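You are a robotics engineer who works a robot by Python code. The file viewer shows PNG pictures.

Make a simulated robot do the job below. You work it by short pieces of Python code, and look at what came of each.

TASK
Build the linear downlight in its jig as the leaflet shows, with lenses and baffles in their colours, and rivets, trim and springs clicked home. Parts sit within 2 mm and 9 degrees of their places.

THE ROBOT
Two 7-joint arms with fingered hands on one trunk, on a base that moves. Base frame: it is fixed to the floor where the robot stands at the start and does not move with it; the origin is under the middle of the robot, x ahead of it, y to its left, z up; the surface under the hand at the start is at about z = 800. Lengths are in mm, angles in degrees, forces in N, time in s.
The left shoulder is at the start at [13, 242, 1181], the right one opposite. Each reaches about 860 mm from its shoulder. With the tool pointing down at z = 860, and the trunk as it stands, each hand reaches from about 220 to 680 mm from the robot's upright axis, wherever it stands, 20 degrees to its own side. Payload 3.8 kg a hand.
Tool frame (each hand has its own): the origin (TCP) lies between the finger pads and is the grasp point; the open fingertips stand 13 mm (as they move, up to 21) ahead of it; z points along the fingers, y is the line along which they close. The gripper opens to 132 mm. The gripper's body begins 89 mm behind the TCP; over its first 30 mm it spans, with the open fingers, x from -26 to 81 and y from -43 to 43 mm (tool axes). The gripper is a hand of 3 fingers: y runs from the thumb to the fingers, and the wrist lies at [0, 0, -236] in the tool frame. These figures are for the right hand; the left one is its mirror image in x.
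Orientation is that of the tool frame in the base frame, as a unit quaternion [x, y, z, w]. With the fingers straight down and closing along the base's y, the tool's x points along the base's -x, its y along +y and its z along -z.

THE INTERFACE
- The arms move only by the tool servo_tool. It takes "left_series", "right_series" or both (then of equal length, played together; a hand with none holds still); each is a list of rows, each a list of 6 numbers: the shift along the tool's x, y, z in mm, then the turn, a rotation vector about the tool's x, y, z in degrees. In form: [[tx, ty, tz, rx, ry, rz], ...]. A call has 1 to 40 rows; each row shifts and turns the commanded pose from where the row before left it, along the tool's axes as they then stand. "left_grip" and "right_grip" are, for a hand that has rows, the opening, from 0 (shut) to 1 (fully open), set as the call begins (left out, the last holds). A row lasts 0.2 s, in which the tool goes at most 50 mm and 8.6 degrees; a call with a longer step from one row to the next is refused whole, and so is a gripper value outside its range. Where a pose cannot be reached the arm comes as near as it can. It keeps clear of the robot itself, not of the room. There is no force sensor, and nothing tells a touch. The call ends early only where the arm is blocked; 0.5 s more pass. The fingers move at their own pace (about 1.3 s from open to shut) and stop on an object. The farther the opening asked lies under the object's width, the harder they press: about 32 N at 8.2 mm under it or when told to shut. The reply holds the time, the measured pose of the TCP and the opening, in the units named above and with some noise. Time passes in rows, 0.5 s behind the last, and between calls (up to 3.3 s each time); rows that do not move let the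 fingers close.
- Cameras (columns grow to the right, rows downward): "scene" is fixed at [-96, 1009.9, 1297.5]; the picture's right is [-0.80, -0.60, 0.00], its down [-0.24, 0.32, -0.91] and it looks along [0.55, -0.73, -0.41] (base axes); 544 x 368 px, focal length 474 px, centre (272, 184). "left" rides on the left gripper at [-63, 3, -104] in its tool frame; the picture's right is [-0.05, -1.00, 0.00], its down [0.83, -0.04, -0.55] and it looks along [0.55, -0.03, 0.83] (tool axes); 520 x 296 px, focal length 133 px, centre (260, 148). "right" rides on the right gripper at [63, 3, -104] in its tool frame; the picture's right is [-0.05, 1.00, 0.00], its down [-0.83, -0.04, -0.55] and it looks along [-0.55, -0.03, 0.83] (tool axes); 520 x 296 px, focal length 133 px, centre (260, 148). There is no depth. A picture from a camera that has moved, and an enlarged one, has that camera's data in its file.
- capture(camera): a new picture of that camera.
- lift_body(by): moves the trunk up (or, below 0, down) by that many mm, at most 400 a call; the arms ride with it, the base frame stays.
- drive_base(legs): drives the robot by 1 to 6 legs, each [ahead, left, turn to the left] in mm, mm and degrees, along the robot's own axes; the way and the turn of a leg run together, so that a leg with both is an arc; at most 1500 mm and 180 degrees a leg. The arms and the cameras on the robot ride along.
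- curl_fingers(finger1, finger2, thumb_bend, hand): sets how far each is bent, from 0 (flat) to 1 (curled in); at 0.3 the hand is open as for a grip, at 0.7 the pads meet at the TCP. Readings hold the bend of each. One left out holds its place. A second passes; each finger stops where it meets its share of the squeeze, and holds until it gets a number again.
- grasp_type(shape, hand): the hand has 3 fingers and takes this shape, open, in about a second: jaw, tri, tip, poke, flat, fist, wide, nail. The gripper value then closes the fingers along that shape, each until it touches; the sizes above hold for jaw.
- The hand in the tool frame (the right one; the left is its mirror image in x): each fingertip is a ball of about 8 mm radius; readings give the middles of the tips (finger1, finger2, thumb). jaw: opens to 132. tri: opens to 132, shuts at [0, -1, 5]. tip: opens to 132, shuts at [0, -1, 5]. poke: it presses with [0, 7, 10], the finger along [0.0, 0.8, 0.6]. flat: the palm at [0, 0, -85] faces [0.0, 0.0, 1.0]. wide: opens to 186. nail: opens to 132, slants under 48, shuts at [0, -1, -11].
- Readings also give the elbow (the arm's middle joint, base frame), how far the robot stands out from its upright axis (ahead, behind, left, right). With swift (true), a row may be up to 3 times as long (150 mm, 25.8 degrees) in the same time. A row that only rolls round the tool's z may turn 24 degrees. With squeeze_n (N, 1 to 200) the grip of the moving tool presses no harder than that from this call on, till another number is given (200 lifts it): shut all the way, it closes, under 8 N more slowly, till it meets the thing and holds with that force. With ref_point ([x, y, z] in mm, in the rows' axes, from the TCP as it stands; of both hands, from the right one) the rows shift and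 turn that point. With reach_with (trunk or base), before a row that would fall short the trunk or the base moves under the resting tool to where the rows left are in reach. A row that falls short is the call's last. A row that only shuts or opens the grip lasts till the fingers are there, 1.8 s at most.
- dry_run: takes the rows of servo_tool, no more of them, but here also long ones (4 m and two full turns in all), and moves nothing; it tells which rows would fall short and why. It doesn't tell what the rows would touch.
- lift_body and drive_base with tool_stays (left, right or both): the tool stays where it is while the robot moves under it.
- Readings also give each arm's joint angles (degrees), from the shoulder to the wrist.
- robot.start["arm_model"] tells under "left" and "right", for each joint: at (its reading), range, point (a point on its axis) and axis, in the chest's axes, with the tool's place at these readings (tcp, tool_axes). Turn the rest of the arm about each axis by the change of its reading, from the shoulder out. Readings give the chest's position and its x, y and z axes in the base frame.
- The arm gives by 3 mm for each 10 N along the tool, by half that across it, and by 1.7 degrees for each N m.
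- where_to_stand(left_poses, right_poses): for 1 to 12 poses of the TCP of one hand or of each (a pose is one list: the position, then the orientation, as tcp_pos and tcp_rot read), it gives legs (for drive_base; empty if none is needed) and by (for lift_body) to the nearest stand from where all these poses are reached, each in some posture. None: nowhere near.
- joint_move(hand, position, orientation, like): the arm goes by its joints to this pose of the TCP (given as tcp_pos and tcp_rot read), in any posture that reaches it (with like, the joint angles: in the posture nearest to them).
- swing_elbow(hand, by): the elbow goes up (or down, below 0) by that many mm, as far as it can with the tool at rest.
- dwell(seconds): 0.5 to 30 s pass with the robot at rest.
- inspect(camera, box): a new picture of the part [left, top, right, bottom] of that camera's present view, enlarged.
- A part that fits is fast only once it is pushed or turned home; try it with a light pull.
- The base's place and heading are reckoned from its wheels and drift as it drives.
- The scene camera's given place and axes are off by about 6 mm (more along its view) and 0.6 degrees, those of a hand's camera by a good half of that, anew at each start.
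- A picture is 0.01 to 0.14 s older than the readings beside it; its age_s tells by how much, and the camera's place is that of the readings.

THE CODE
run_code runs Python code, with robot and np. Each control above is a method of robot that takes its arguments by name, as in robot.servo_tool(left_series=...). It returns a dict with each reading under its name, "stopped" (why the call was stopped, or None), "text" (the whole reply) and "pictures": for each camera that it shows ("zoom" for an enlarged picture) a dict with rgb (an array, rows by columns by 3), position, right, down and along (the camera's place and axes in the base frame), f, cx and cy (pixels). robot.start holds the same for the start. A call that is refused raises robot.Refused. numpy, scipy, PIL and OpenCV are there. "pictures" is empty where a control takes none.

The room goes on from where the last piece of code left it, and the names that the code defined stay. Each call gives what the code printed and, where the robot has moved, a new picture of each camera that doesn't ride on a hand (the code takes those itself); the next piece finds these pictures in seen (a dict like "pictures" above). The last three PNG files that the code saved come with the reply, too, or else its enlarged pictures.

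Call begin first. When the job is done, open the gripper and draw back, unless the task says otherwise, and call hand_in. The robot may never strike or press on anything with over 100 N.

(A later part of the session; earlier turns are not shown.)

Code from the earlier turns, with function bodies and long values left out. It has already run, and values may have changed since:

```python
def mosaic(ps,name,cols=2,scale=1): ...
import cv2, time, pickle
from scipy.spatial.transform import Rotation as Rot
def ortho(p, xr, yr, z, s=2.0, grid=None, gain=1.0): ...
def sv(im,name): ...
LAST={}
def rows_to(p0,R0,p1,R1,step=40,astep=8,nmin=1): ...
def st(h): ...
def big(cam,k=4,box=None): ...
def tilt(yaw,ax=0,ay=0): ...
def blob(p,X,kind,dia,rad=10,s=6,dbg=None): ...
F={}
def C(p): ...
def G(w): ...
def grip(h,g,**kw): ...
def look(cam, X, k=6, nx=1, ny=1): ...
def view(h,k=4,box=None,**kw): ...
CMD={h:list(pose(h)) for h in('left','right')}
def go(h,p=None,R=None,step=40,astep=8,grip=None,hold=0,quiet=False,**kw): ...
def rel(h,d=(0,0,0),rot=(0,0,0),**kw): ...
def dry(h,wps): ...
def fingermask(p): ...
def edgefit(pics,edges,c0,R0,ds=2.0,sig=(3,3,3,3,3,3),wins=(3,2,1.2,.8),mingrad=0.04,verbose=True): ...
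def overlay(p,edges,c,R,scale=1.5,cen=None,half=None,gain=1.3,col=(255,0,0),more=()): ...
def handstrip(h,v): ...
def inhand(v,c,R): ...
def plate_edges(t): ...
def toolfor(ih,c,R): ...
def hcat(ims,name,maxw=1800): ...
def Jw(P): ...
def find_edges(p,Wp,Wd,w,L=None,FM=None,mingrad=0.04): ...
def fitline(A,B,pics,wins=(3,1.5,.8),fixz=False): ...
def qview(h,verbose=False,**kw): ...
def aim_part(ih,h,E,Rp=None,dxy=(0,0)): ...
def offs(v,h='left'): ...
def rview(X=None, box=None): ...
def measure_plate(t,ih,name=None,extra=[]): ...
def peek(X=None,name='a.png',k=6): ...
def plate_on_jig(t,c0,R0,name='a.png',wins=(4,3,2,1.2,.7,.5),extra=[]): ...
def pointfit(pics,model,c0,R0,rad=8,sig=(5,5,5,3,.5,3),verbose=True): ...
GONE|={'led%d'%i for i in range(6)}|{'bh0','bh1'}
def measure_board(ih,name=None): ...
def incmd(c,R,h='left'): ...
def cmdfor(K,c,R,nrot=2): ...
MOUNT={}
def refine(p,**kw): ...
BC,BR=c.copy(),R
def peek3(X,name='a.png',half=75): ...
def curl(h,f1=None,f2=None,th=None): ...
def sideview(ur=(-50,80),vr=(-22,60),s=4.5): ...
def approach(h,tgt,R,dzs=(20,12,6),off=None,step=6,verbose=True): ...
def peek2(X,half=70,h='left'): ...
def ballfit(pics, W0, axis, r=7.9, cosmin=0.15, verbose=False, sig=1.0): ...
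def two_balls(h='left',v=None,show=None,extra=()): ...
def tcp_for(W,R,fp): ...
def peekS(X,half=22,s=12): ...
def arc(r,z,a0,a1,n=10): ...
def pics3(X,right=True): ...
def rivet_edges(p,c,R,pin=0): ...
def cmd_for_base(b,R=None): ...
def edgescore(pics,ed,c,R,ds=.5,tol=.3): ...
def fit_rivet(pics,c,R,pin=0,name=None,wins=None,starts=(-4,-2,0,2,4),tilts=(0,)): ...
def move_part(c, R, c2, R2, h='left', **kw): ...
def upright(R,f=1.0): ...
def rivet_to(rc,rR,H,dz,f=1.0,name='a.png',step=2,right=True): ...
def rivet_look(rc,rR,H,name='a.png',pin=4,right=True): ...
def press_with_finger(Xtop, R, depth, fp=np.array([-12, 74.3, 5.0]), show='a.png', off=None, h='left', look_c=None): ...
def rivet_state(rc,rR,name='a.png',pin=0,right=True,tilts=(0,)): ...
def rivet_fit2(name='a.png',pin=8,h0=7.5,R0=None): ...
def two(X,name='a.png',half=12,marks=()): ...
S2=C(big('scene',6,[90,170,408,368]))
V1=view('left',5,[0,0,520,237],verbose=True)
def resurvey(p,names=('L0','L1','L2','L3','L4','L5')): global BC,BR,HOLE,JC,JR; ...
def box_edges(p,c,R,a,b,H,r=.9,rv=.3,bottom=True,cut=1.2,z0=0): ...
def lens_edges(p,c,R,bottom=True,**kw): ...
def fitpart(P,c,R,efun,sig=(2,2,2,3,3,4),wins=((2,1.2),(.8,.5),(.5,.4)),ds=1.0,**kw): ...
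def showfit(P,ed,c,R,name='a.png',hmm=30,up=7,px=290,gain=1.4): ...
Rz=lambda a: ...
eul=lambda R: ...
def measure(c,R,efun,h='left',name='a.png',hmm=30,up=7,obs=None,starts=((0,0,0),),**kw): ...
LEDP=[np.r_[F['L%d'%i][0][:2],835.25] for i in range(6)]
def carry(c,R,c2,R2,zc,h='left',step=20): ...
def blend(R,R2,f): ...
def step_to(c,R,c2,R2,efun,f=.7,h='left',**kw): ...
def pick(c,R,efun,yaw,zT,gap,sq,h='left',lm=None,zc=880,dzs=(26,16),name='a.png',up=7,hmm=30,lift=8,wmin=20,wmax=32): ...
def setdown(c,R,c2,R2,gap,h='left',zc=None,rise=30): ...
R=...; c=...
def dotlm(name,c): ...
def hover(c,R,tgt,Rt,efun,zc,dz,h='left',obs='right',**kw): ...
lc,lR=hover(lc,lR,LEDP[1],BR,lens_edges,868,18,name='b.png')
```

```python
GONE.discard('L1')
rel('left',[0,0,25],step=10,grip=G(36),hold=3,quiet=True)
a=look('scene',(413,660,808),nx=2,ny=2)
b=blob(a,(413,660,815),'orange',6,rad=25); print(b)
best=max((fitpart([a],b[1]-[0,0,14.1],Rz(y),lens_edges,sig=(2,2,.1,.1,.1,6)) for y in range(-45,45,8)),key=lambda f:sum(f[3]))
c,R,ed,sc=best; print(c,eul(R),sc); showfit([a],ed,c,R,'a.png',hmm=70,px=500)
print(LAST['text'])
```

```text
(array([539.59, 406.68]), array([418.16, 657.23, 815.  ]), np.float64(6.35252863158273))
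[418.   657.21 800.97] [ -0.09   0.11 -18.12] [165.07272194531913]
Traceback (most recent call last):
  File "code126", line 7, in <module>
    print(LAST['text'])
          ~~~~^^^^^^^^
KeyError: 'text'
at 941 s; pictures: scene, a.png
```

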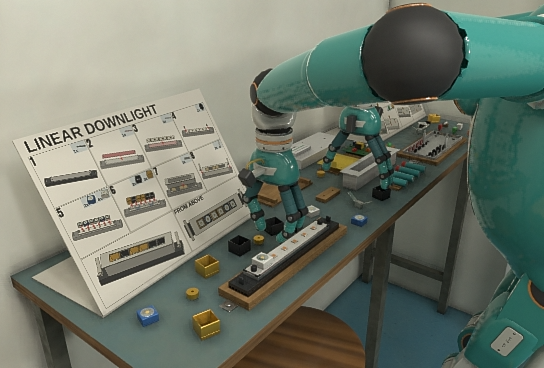

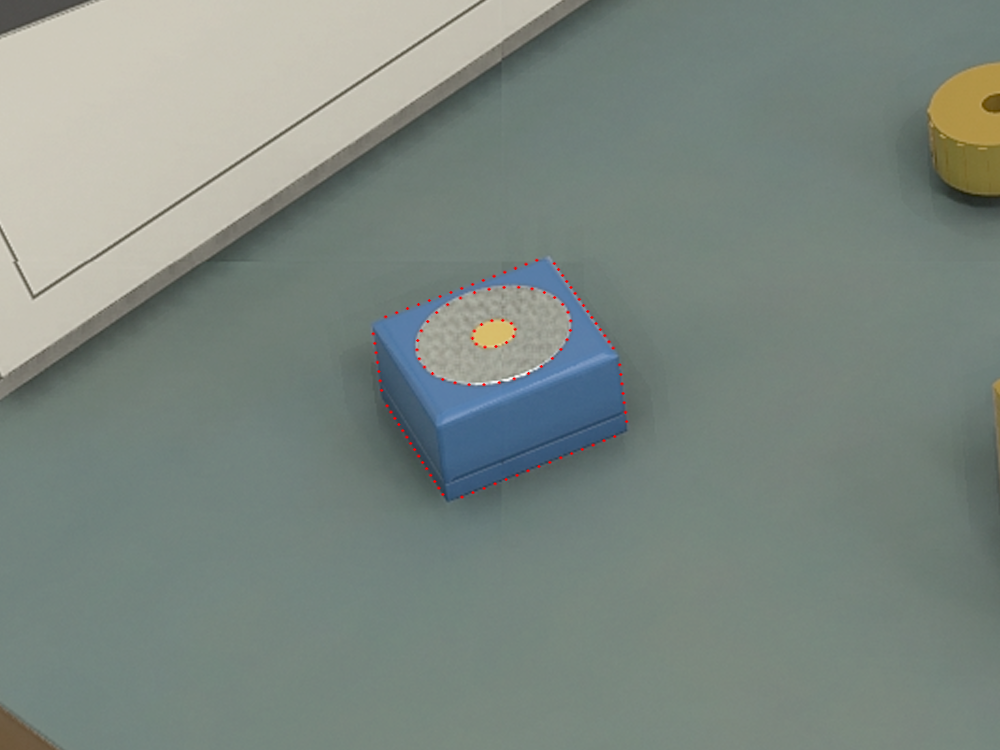

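```python
def pick(c,R,efun,yaw,zT,gap,gg,h='left',lm=None,zc=880,dzs=(26,16),name='a.png',up=7,hmm=30,lift=4,sq=200):
    Rg=tilt(yaw); tgt=np.array([c[0],c[1],zT])
    go(h,np.r_[CMD[h][0][:2],max(zc,CMD[h][0][2])],step=15,quiet=True)
    r=go(h,np.r_[c[:2],zc],Rg,step=30,astep=8,grip=G(gap),hold=5,quiet=True)
    assert not r['stopped'] and abs(r[h+'_finger_gap']-gap)<3,r['text']
    E=[];o6=np.zeros(6)
    for dz in dzs:
        r=go(h,tgt+[0,0,dz]-o6[:3],Rot.from_rotvec(-o6[3:],degrees=True)*Rg,step=6 if E else 15,hold=2,quiet=True); assert not r['stopped']
        c,R,v,i0=measure(c,R,efun,h=h,name=None,up=up,hmm=hmm,sig=(2,2,.3,.1,.1,4)); E.append(offs(v,h)); o6=np.mean(E,0)
    tgt=np.array([c[0],c[1],zT]); dy=(eul(R)[2]-yaw+45)%90-45; Rg=tilt(yaw+dy)
    r=go(h,tgt-o6[:3],Rot.from_rotvec(-o6[3:],degrees=True)*Rg,step=3,hold=3,quiet=True); assert not r['stopped']
    c,R,v,i1=measure(c,R,efun,h=h,name=None,up=up,hmm=hmm,sig=(2,2,.3,.1,.1,4))
    e=np.r_[c[:2],zT]-v['tcpm'][0]
    if np.abs(e[:2]).max()>.4: print('trim',e); rel(h,np.clip(e,-2,2)*[1,1,.3],step=1,hold=2,quiet=True)
    if lm: GONE.add(lm)
    grip(h,G(gg),squeeze_n=sq); rel(h,hold=4,quiet=True); r=rel(h,[0,0,lift],step=1.5,hold=2,quiet=True); print('gap',r[h+'_finger_gap'],r[h+'_fingertips'])
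    c=c+[0,0,lift]; ih,i2=held(c,R,efun,h,up=up,hmm=hmm)
    if name: hcat(i1+i2,name)
    return c,R
IH={}
def handpic(h,X_tool,k=4):
    # picture of the hand camera in the tool frame (no world pose needed)
    p=look(h,CMD[h][0]+CMD[h][1].apply(X_tool),k=k); q=dict(p); T,Rt=CMD[h]
    q['position']=T+Rt.apply(MOUNT[h][0]); q['right'],q['down'],q['along']=(Rt*MOUNT[h][1]).as_matrix().T; return q
def held(c,R,efun,h='left',up=7,hmm=30,ih=None):
    T,Rt=CMD[h]
    if ih is None: ih=(np.array([0,0,T[2]-c[2]+2.0]),Rt.inv()*R)
    q=handpic(h,ih[0]-[0,0,up]); c0=T+Rt.apply(ih[0]); R0=Rt*ih[1]
    f=max((fitpart([q],c0+np.array(s),R0,efun) for s in ((0,0,0),(0,0,2),(0,0,-2),Rt.apply([0,1.5,0]),Rt.apply([0,-1.5,0]))),key=lambda f:sum(f[3]))
    ih=(Rt.inv().apply(f[0]-T),Rt.inv()*f[1]); IH[h]=ih
    e=eul(ih[1]*tilt(90)); e[2]=(e[2]+45)%90-45
    print('held',ih[0].round(2),e.round(1),'sc',np.round(f[3])); return ih,showfit([q],f[2],f[0],f[1],None,hmm=hmm,up=up)
F['lb0']=[np.array([418.1,657.2,815]),'orange',6]; GONE.discard('lb0')
lc,lR=pick(c,R,lens_edges,90+eul(R)[2],816.3,36,21.5,lm='lb0',lift=4)
ims=[]
for i in range(4):
    for j in range(3): rel('left',[0,0,6],step=6,quiet=True); r=rel('left',[0,0,-6],step=6,quiet=True)
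    print(r['left_finger_gap'],r['left_fingertips']); ih,im=held(lc,lR,lens_edges,ih=IH['left']); ims+=im
hcat(ims,'b.png')
```

```text
part [418.18 656.94 800.75] [ -0.44   0.02 -18.17] sc [101. 163.] in hand [-1.73 -2.55 42.9 ] [0.02 0.5  0.05] off [-2.76 -1.17  1.34  0.06  0.02 -0.01] 2
part [418.16 656.94 800.79] [ -0.63   0.   -18.26] sc [ 81. 166.] in hand [ 1.62  0.15 32.57] [-0.02  0.76  0.14] off [-1.99 -0.01  2.4   0.18 -0.03 -0.01] 2
part [418.14 657.08 801.19] [ -0.73  -0.16 -17.98] sc [ 46. 169.] in hand [ 0.98 -0.07 15.09] [ 0.22  0.93 -0.16] off [-2.15  0.46  1.86  0.33 -0.02  0.11] 1
trim [-0.24 -0.9   0.02]
gap 23.0 [[-11.8, 19.3, 5.3], [12.1, 19.5, 5.2], [0.3, -19.8, 3.3]]
held [-0.37  0.02 15.08] [1.1 0.4 0.4] sc [137.]
23.3 [[-11.8, 19.3, 5.3], [12.1, 19.5, 5.2], [0.3, -19.8, 3.3]]
held [-0.37 -0.15 14.85] [0.8 0.5 0.5] sc [135.]
23.3 [[-11.8, 19.3, 5.3], [12.1, 19.5, 5.2], [0.3, -19.8, 3.3]]
held [-0.38 -0.16 14.83] [0.9 0.5 0.4] sc [135.]
22.4 [[-11.8, 19.3, 5.3], [12.1, 20.0, 6.5], [0.3, -19.8, 3.3]]
held [-0.72 -0.1  15.3 ] [ 0.5 -1.3  0.8] sc [140.]
22.4 [[-11.8, 19.3, 5.3], [12.1, 20.0, 6.5], [0.3, -19.8, 3.3]]
held [-0.74 -0.13 15.28] [ 0.6 -1.3  0.7] sc [139.]
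at 969 s; pictures: scene, a.png, b.png
```

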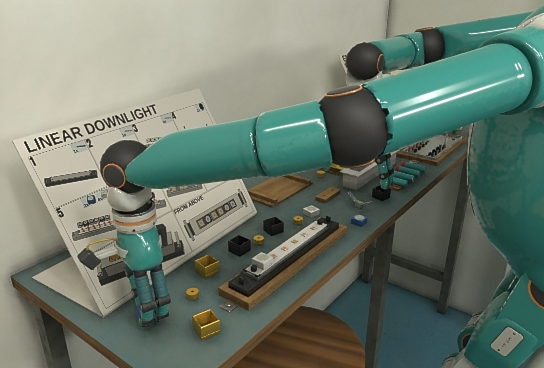

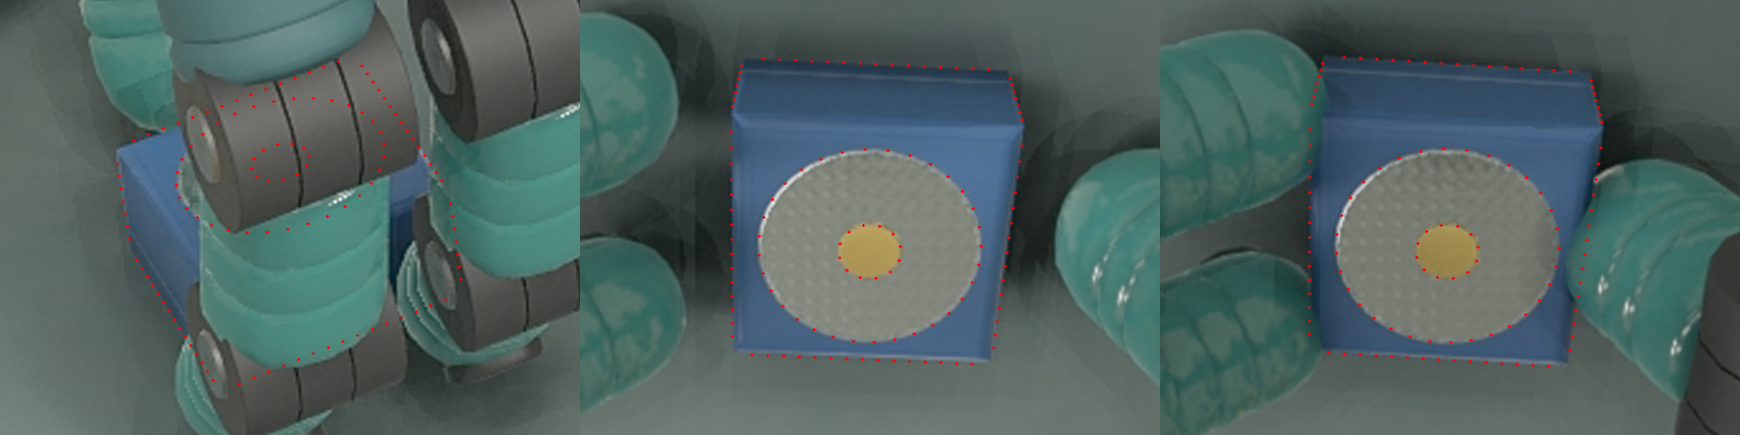

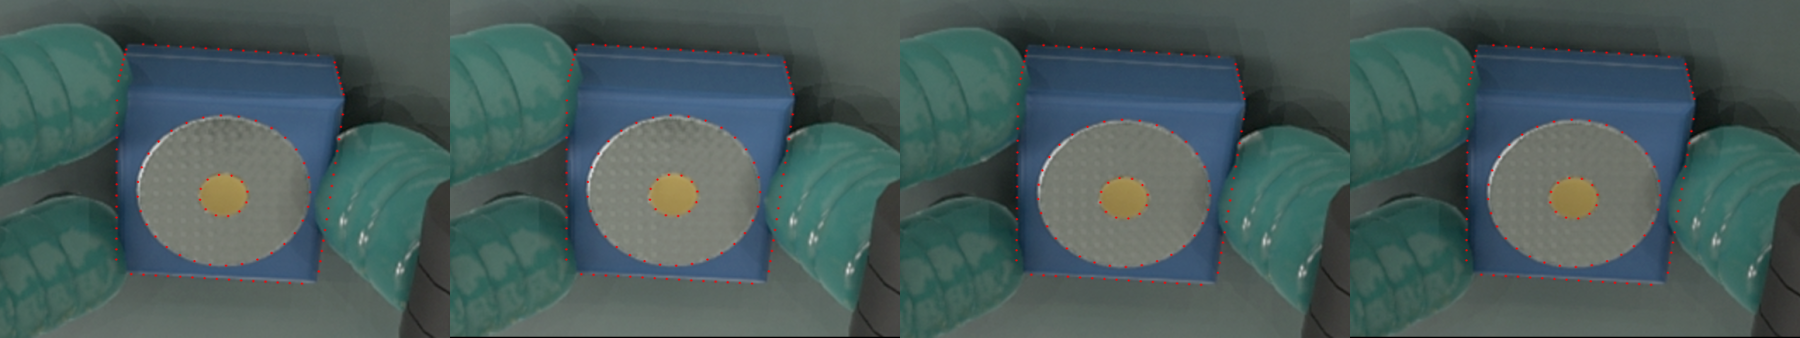

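```python
def fromhand(h,o=None):
    T,Rt=CMD[h]; return T+Rt.apply(IH[h][0])+(0 if o is None else o),Rt*IH[h][1]
def hover(tgt,Rt,efun,zc,dz,h='left',obs='right',o=(-1.5,-.8,2.0),up=7,hmm=30,step=16,**kw):
    c,R=fromhand(h,np.array(o)); k=np.round((eul(R)[2]-(eul(CMD[h][1])[2]-90-180))/90) if 0 else 0
    c1=np.r_[c[:2],zc]; move_part(c,R,c1,R,h=h,step=6,quiet=True); held(c,R,efun,h,ih=IH[h],up=up,hmm=hmm)
    assert LAST[h+'_finger_gap']>GW-1.5,'lost'
    c,R=fromhand(h,np.array(o)); c3=np.r_[tgt[:2],zc]; move_part(c,R,c3,Rt,h=h,step=step,astep=4,quiet=True)
    rel(h,[0,0,tgt[2]+dz-zc],step=4,hold=3,quiet=True)
    c,R,v,_=measure(tgt+[0,0,dz],Rt,efun,h=h,obs=obs,up=up,hmm=hmm,starts=((0,0,0),(1.5,0,0),(-1.5,0,0),(0,1.5,0),(0,-1.5,0)),**kw); print('err',c-tgt); return c,R
GW=22
GONE.add('L1')
lc,lR=hover(LEDP[1],BR,lens_edges,860,18,name='b.png')
```

```text
held [ 0.06  0.27 15.26] [1.3 1.  0.5] sc [116.]
part [340.48 438.13 852.61] [ 1.33 -0.42 -0.9 ] sc [105. 112.  94.] in hand [-0.16 -0.2  15.63] [ 1.88 -0.35  1.11] off [-1.26 -0.37  1.75  0.01  0.16 -0.15] 3
err [ 0.28  1.14 17.36]
at 977 s; pictures: scene, b.png
```

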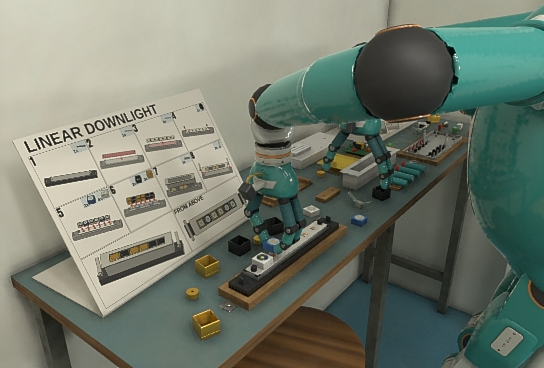

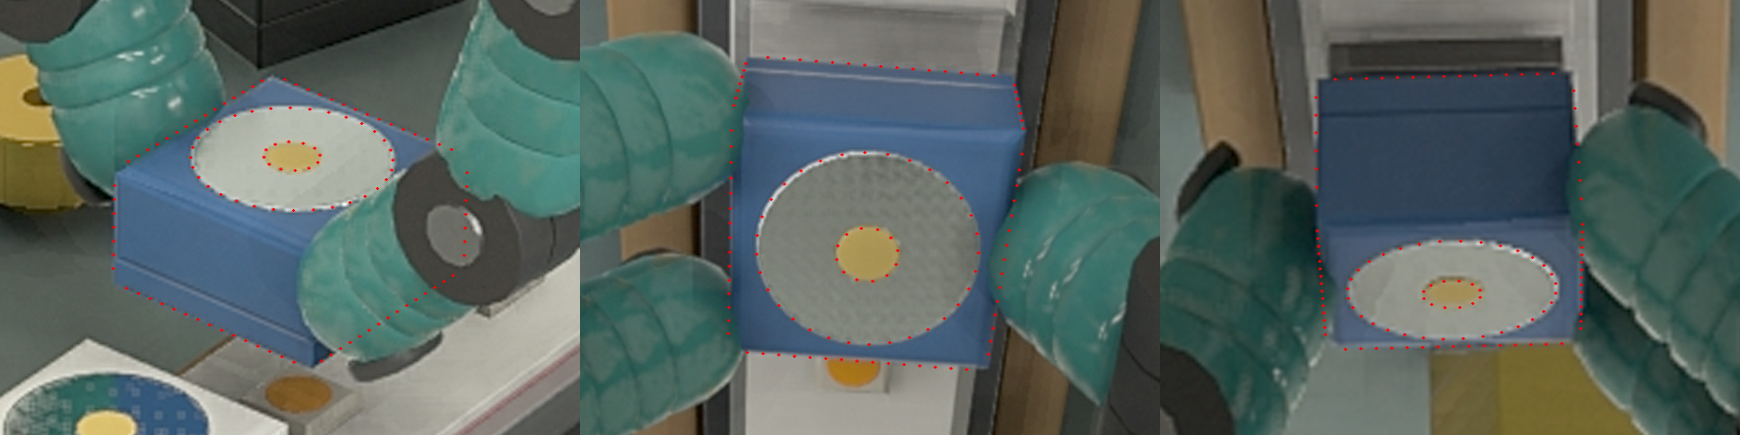

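```python
def place(c,R,tgt,Rt,efun,dzs,gap,h='left',obs='right',up=7,hmm=30,rise=25,name='a.png',over=.5,tol=.9,release=True):
    ims=[]
    for dz in dzs:
        c,R,v,im=step_to(c,R,tgt+[0,0,dz],Rt,efun,h=h,obs=obs,name=None,up=up,hmm=hmm); print(' err',(c-tgt).round(2))
    ims+=im
    if np.abs((c-tgt)[:2]).max()>.25: move_part(c,R,np.r_[tgt[:2],c[2]],R,h=h,step=1,hold=1,quiet=True)
    rel(h,[0,0,tgt[2]-c[2]-over],step=1,hold=3,quiet=True)
    c,R,v,im=measure(tgt.copy(),blend(R,Rt,.5),efun,h=h,obs=obs,name=None,up=up,hmm=hmm); print(' down',(c-tgt).round(2)); ims+=im
    ok=abs(c[2]-tgt[2])<tol and np.abs((c-tgt)[:2]).max()<1.0
    if ok and release:
        grip(h,G(gap)); rel(h,hold=3,quiet=True); rel(h,[0,0,rise],step=4,hold=1,quiet=True)
        c,R,v,im=measure(c,R,efun,h=h,obs=obs,name=None,up=up,hmm=hmm); print(' FINAL',(c-tgt).round(2),eul(R).round(1)); ims+=im
    else: print('NOT RELEASED')
    mosaic(ims,name,cols=len(im),scale=.85); return c,R,ok
lc,lR,ok=place(lc,lR,LEDP[1],BR,lens_edges,(9,3.6),36)
LENS={0:(F['P0'][0]-[0,0,14.1],Rz(.18)),1:(lc,lR)}
if ok: F['P1']=[lc+lR.apply([0,0,14.1]),'orange',6]
```

```text
part [339.55 436.71 843.91] [ 0.27 -0.38  0.07] sc [100. 105.  97.] in hand [-0.02 -0.24 15.76] [2.1  0.08 0.95] off [-1.95 -0.57  1.55  0.3   0.13  0.06] 4
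 err [-0.65 -0.28  8.66]
part [340.67 438.47 839.61] [ 0.81  1.67 -0.14] sc [ 82. 104.  88.] in hand [-0.47 -0.18 15.64] [ 0.43 -0.76  1.18] off [-1.38  0.5   2.19  0.18  0.24  0.18] 3
 err [0.46 1.48 4.36]
part [340.32 436.38 835.34] [ 0.55 -0.25 -0.06] sc [82. 99. 97.] in hand [-0.09 -0.18 14.93] [ 2.17 -0.47  1.07] off [-1.35  0.26  2.07  0.21  0.06  0.16] 3
 down [ 0.11 -0.61  0.09]
part [340.18 436.34 835.29] [ 0.26 -0.36  0.21] sc [113. 141. 125.] in hand [ 0.01 -0.31 39.14] [ 2.31 -0.15  0.82] off [-0.78  0.28  1.23  0.22  0.09  0.17] 4
 FINAL [-0.02 -0.65  0.04] [ 0.3 -0.4  0.2]
at 991 s; pictures: scene, a.png
```

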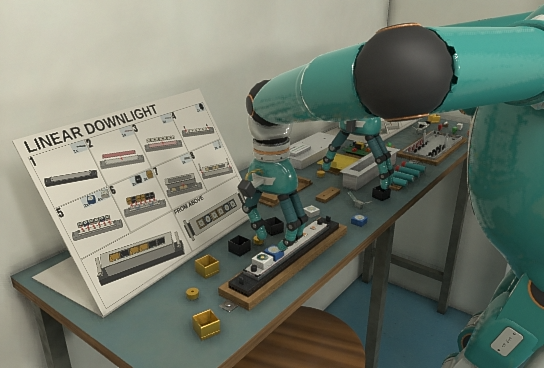

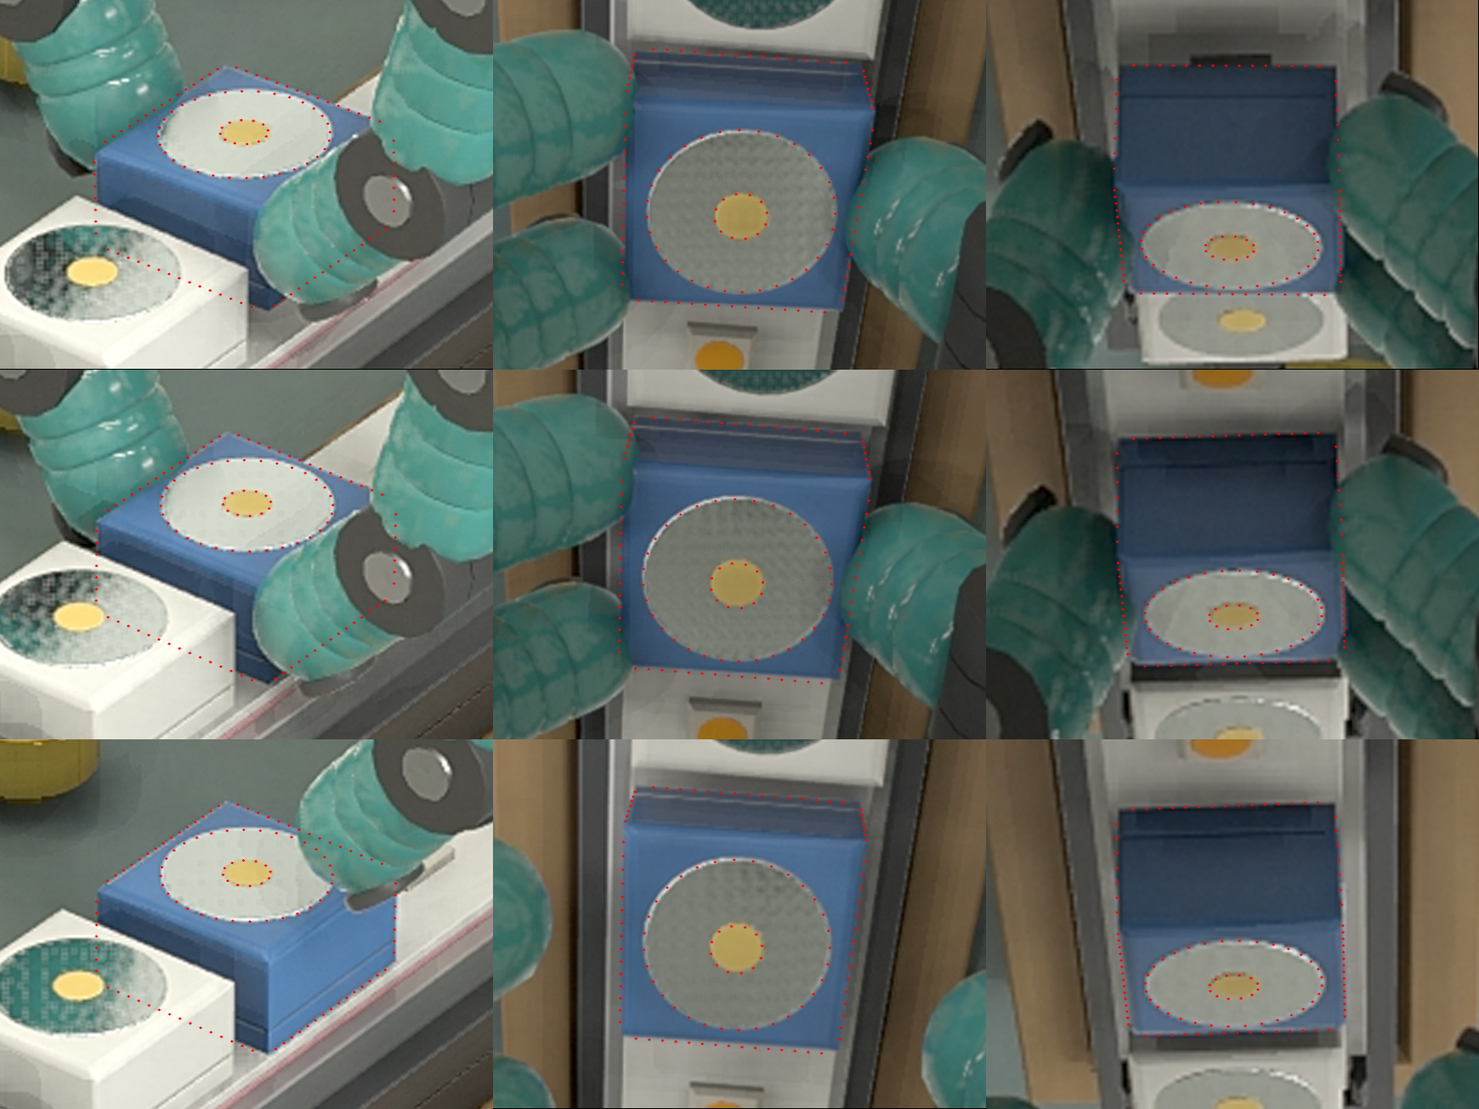

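```python
go('right',(350,-130,960),tilt(90),step=40,quiet=True)
go('left',None,None) ; rel('left',[0,0,25],step=10,quiet=True)
go('left',(370,200,910),tilt(90),step=30,grip=1.0,hold=4,quiet=True)
V2=view('left',5,[0,0,520,296],verbose=True)
S3=C(big('scene',6,[226,150,408,272]))
def findyaw(P,c,efun,sig=(2,2,.3,.1,.1,6),rng=range(-45,45,10)):
    return max((fitpart(P,c,Rz(y),efun,sig=sig) for y in rng),key=lambda f:sum(f[3]))
PARTS={}; ims=[]
for k in ('lw1','lb1','lwB'):
    c,R,ed,sc=findyaw([S3,V2],F[k][0]-[0,0,14.1],lens_edges); print(k,c,eul(R),np.round(sc)); PARTS[k]=(c,R); ims+=showfit([S3,V2],ed,c,R,None,px=200)
mosaic(ims,'a.png',cols=4)
sv(ortho(V2,(260,560),(-20,330),808,3.5,20,1.3),'b.png')
```

```text
refine ['nut0', 'nut1', 'lw1', 'lwB', 'lb1', 'yh'] 109 res 0.42 tcp shift [ 1.57  0.04 -0.71] rot [ 0.03  0.05 -0.01]
lw1 [412.34 205.1  800.58] [  0.36   0.34 -13.64] [129. 147.]
lb1 [307.99 175.66 800.58] [-0.57 -0.14  0.26] [157. 134.]
lwB [652.04  87.71 800.7 ] [  0.22   0.19 -10.55] [127. 113.]
at 997 s; pictures: scene, a.png, b.png
```

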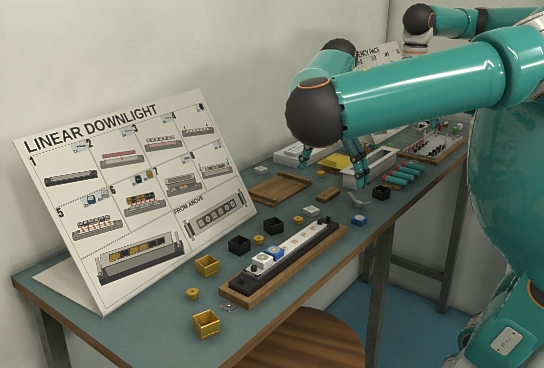

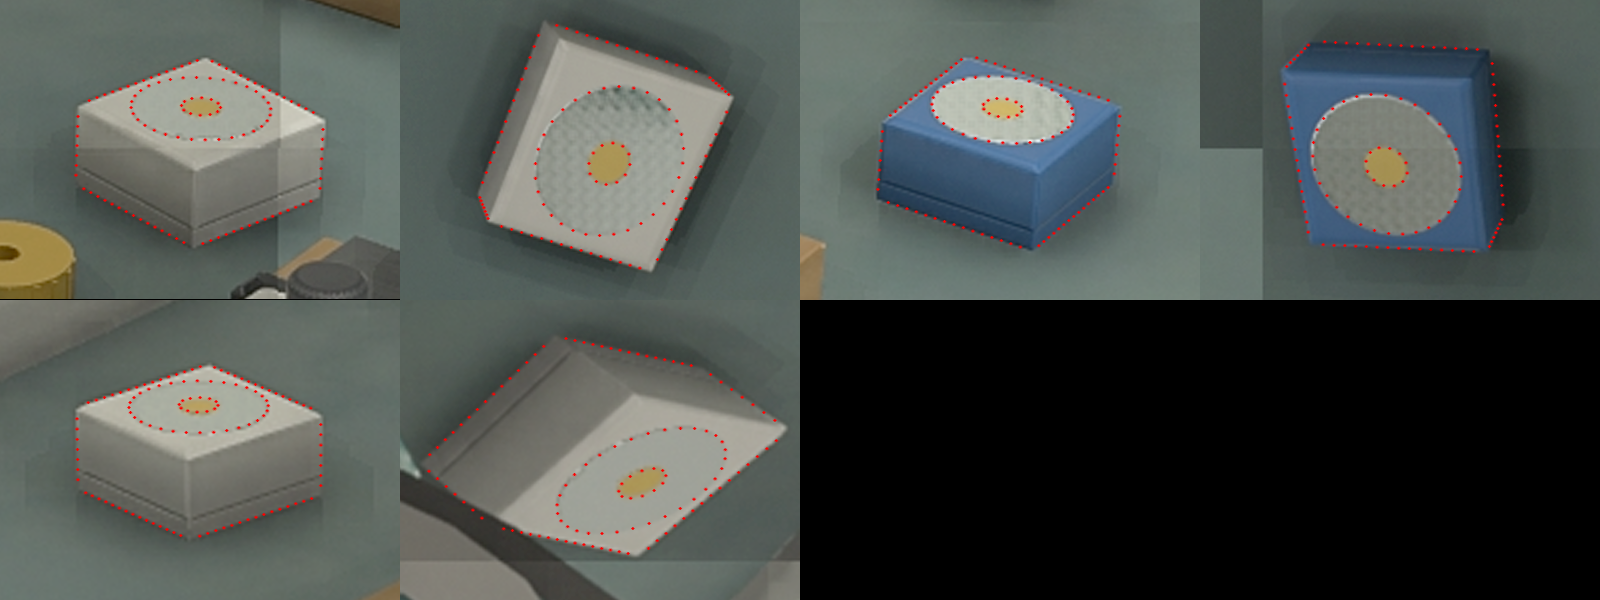

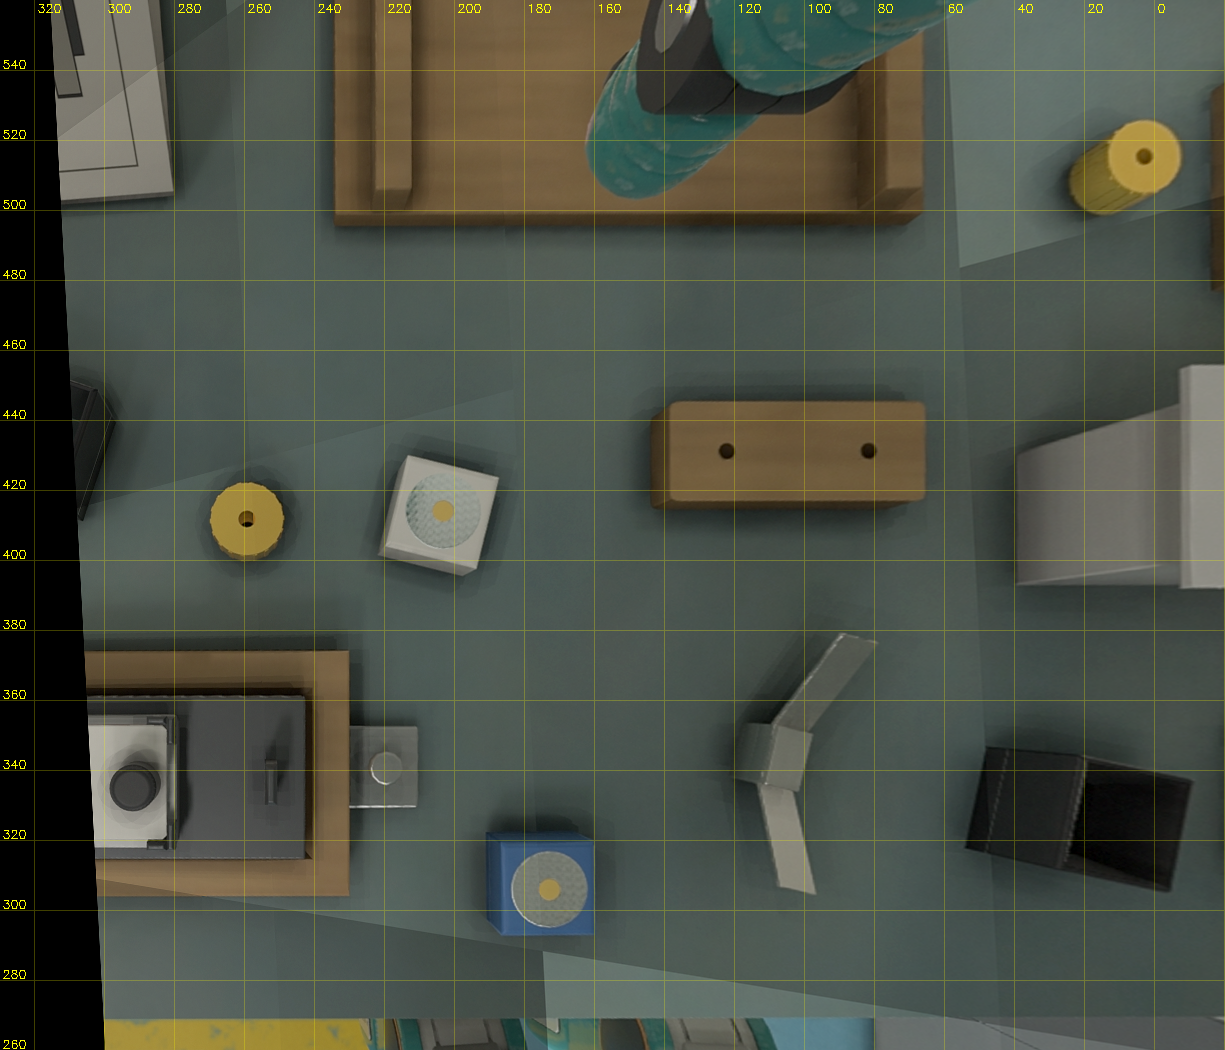

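```python
c,R=PARTS['lw1']
lc,lR=pick(c,R,lens_edges,90+eul(R)[2],816.3,34,21.3,lm='lw1',lift=4,zc=890)
print(IH['left'][0])
if abs(IH['left'][0][0])<1.0 and 13.5<IH['left'][0][2]<17:
    GONE.add('L2')
    c,R=fromhand('left',np.array([0,0,1.5])); move_part(c,R,np.r_[c[:2],860],R,step=6,quiet=True)
    lc,lR=hover(LEDP[2],BR,lens_edges,860,18,name='b.png',obs=None,o=(0,0,1.5))
```

```text
part [412.33 205.2  800.58] [  0.52   0.43 -13.75] sc [103. 161.] in hand [ 0.71 -1.37 42.36] [-0.19 -0.56 -0.04] off [-0.99  1.11  0.65  0.01  0.24 -0.15] 3
part [412.3  205.22 800.63] [  0.65   0.46 -13.8 ] sc [ 94. 136.] in hand [-0.33 -0.21 32.24] [-0.42 -0.46  0.38] off [-1.32  0.86  1.23  0.21  0.23  0.06] 3
part [412.36 205.33 800.79] [  0.8    0.29 -13.99] sc [ 89. 141.] in hand [-0.67 -0.31 16.18] [-0.29 -0.61  0.57] off [-1.56  0.46  1.6   0.3   0.19  0.33] 2
trim [ 0.47  0.63 -0.66]
gap 23.7 [[-12.0, 19.2, 4.5], [11.6, 19.1, 5.7], [0.1, -19.7, 3.3]]
held [ 0.21 -0.09 14.78] [ 0.6 -1.1  0.4] sc [116.]
[ 0.21 -0.09 14.78]
held [ 0.4  -0.19 15.16] [ 0.6 -1.2  0.4] sc [118.]
part [338.95 405.13 853.42] [-0.2  -0.44 -0.13] sc [ 82. 120.] in hand [ 0.56 -0.24 15.34] [ 1.08 -0.46  0.25] off [-1.22  0.19  1.85  0.53  0.06 -0.26] 5
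err [-1.22  0.14 18.17]
at 1018 s; pictures: scene, a.png, b.png
```

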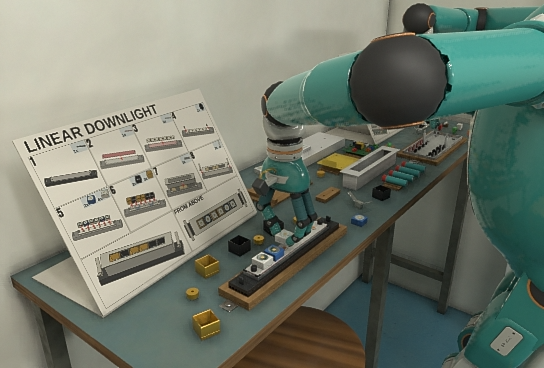

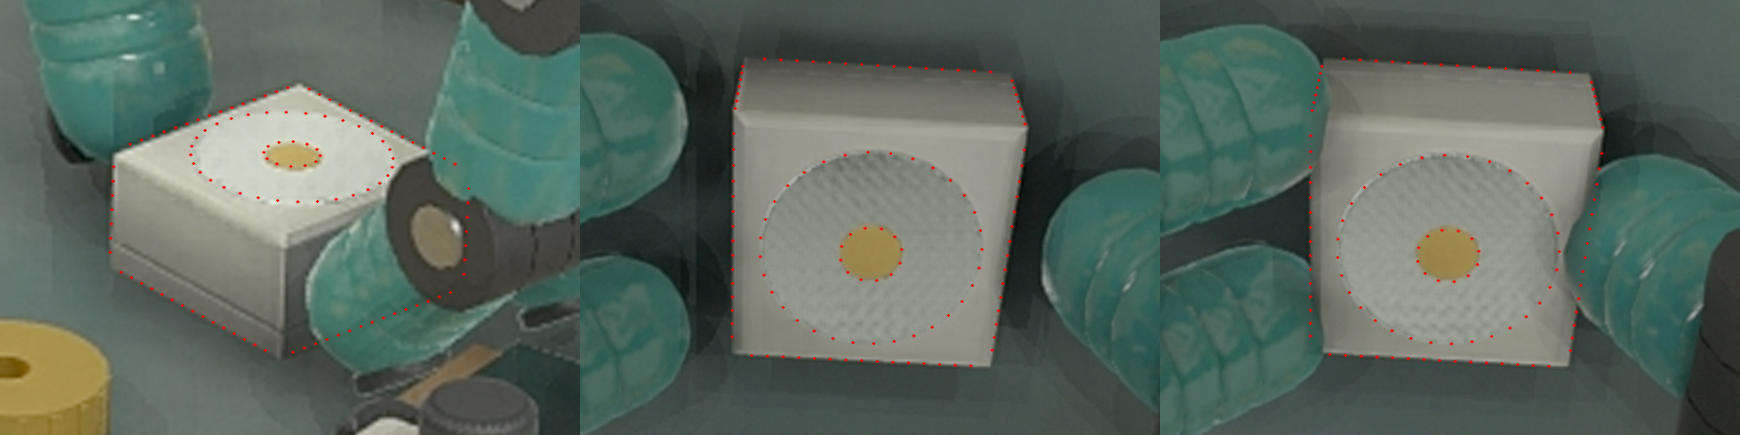

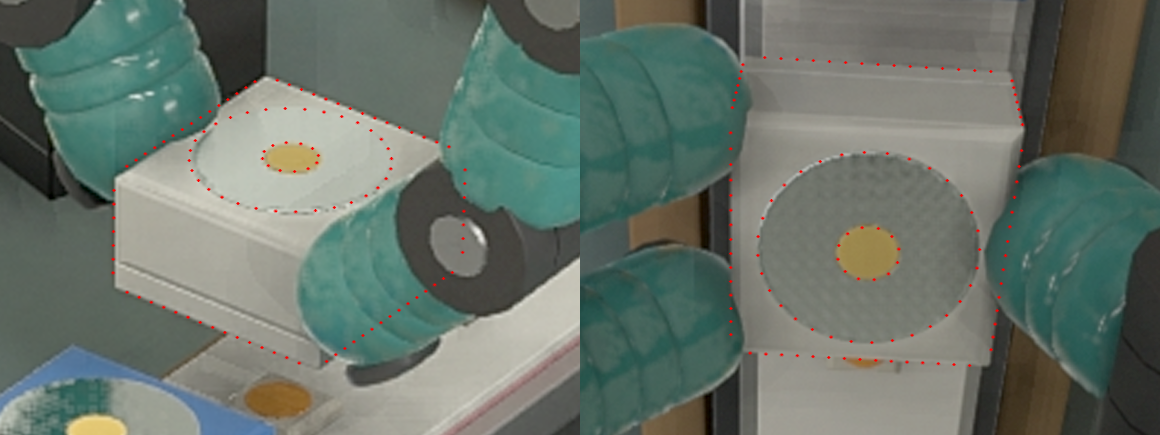

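```python
def place(c,R,tgt,Rt,efun,dzs,gap,h='left',obs=None,up=7,hmm=30,rise=25,name='a.png',over=.5,tol=.9,release=True,xytol=1.0):
    ims=[]; K=[(CMD[h][1].inv().apply(c-CMD[h][0]),CMD[h][1].inv()*R)]
    def goto(dz,step):
        w=np.linspace(1,1.6,len(K)); m=np.average([k[0] for k in K],0,w); mr=Rot.concatenate([k[1] for k in K]).mean(weights=w)
        Rh=Rt*mr.inv(); r=go(h,tgt+[0,0,dz]-Rh.apply(m),Rh,step=step,astep=2,hold=3,quiet=True); assert not r['stopped']
    for dz in dzs:
        goto(dz,2.5); c,R,v,im=measure(tgt+[0,0,dz],Rt,efun,h=h,obs=obs,name=None,up=up,hmm=hmm,starts=((0,0,0),(0,1,0),(0,-1,0))); print(' err',(c-tgt).round(2))
        K.append((CMD[h][1].inv().apply(c-CMD[h][0]),CMD[h][1].inv()*R))
    ims+=im
    goto(dzs[-1]-.5,1); goto(-over,1)
    c,R,v,im=measure(tgt.copy(),Rt,efun,h=h,obs=obs,name=None,up=up,hmm=hmm,starts=((0,0,0),(0,0,1.5),(0,0,3))); print(' down',(c-tgt).round(2)); ims+=im
    ok=abs(c[2]-tgt[2])<tol and np.abs((c-tgt)[:2]).max()<xytol
    if ok and release:
        grip(h,G(gap)); rel(h,hold=3,quiet=True); rel(h,[0,0,rise],step=4,hold=1,quiet=True)
        c,R,v,im=measure(c,R,efun,h=h,obs=obs,name=None,up=up,hmm=hmm); print(' FINAL',(c-tgt).round(2),eul(R).round(1)); ims+=im
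    else: print('NOT RELEASED')
    mosaic([np.vstack(ims[i:i+len(im)]) for i in range(0,len(ims),len(im))],name,cols=3,scale=.9); return c,R,ok
lc,lR,ok=place(lc,lR,LEDP[2]+[0,-.2,0],BR,lens_edges,(9,3.6),36)
LENS[2]=(lc,lR)
if ok: F['P2']=[lc+lR.apply([0,0,14.1]),'orange',6]
c,R=PARTS['lwB']
for yaw in (79.5,):
    print(dry('left',[((400,300,900),tilt(90)),((640,95,880),tilt(yaw)),((652,87.7,816),tilt(yaw))]))
rows=rows_to(*CMD['left'],np.array([652,87.7,816.]),tilt(79.5),step=150,astep=30); print(robot.dry_run(left_series=rows)['text'][:900])
print(robot.where_to_stand(left_poses=[[652,87.7,816]+list(tilt(79.5).as_quat()),[652,87.7,880]+list(tilt(79.5).as_quat())])['text'][:400])
```

```text
part [340.12 404.   843.37] [-1.39  1.67 -0.08] sc [ 71. 129.] in hand [ 0.72 -0.13 15.29] [-0.85  0.51  0.46] off [-1.22 -0.33  0.92  0.1  -0.19 -0.05] 6
 err [-0.05 -0.79  8.12]
part [340.37 405.33 839.03] [-0.01 -0.19  0.51] sc [ 53. 130.] in hand [ 0.53 -0.4  15.25] [ 0.48  0.14 -0.09] off [-1.16  0.26  1.39  0.25  0.31 -0.03] 5
 err [0.2  0.54 3.78]
part [340.35 405.37 835.55] [ 0.75  0.63 -0.2 ] sc [ 55. 120.] in hand [ 0.47 -0.12 14.93] [-0.34 -0.56  0.6 ] off [-0.86  0.47  1.8   0.34  0.18  0.18] 5
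 down [0.18 0.58 0.3 ]
part [340.13 405.28 835.42] [0.57 0.86 0.4 ] sc [ 83. 151.] in hand [ 0.63 -0.45 40.17] [-0.53 -0.41  0.04] off [-1.25  0.47  1.91  0.31  0.23  0.22] 5
 FINAL [-0.04  0.49  0.17] [0.6 0.9 0.4]
left hand would fall short: row 4, 5 (row 4: the arm is stretched; short by 13.0 mm and 0.0 degrees; the last pose is in reach with the trunk moved by -150.0 mm; with reach_with the robot looks for a place from which the rows are in reach)
left hand would fall short: row 3 (row 3: the arm is stretched; short by 44.0 mm and 1.0 degrees; the last pose is in reach with the trunk moved by -150.0 mm; with reach_with the robot looks for a place from which the rows are in reach)
left fingertips at the last pose, as now bent (base frame): [[628.0, 105.0, 811.0], [623.0, 82.0, 811.0], [678.0, 84.0, 812.0]]
legs: [[0.0, 0.0, -30.0]]
by: -100.0
at 1029 s; pictures: scene, a.png
```

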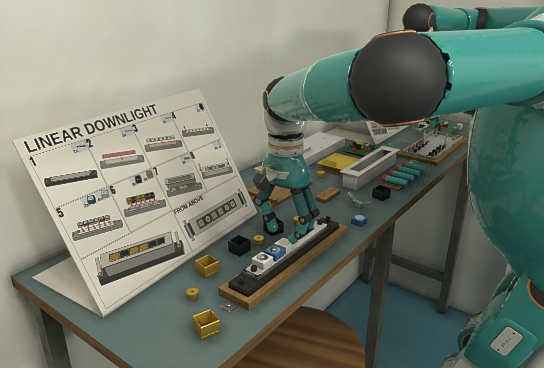

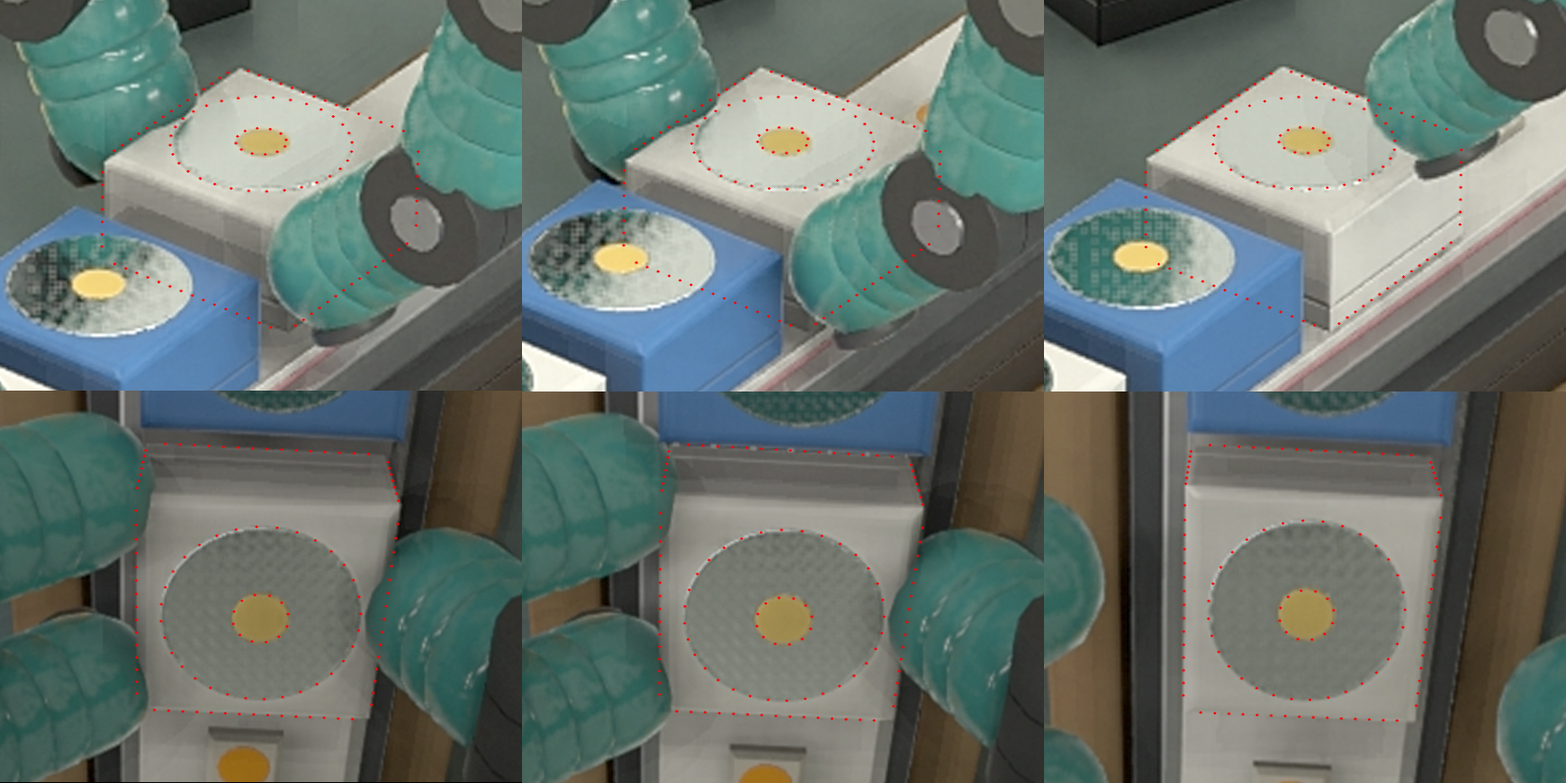

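```python
rel('left',[0,0,40],step=10,quiet=True)
go('left',(570,70,930),tilt(90),step=30,grip=1.0,hold=4)
V3=view('left',5,[0,0,520,296],verbose=True)
hcat([ortho(V3,(480,760),(-60,260),801,3,20,1.3),ortho(V3,(480,760),(-60,260),817,3,20,1.3)],'a.png')
sv(cv2.resize(V3['rgb'],None,fx=.6,fy=.6,interpolation=cv2.INTER_AREA),'b.png')
print(LAST['stands out'],LAST['left_joint angles'])
```

```text
refine ['nut0', 'lwB'] 22 res 0.03 tcp shift [ 0.51 -0.21 -0.81] rot [-0.02  0.1   0.04]
[655.0, 280.0, 344.0, 488.0] [85.1, 26.7, -58.6, 59.6, -104.4, 95.7, 47.1]
at 1034 s; pictures: scene, a.png, b.png
```

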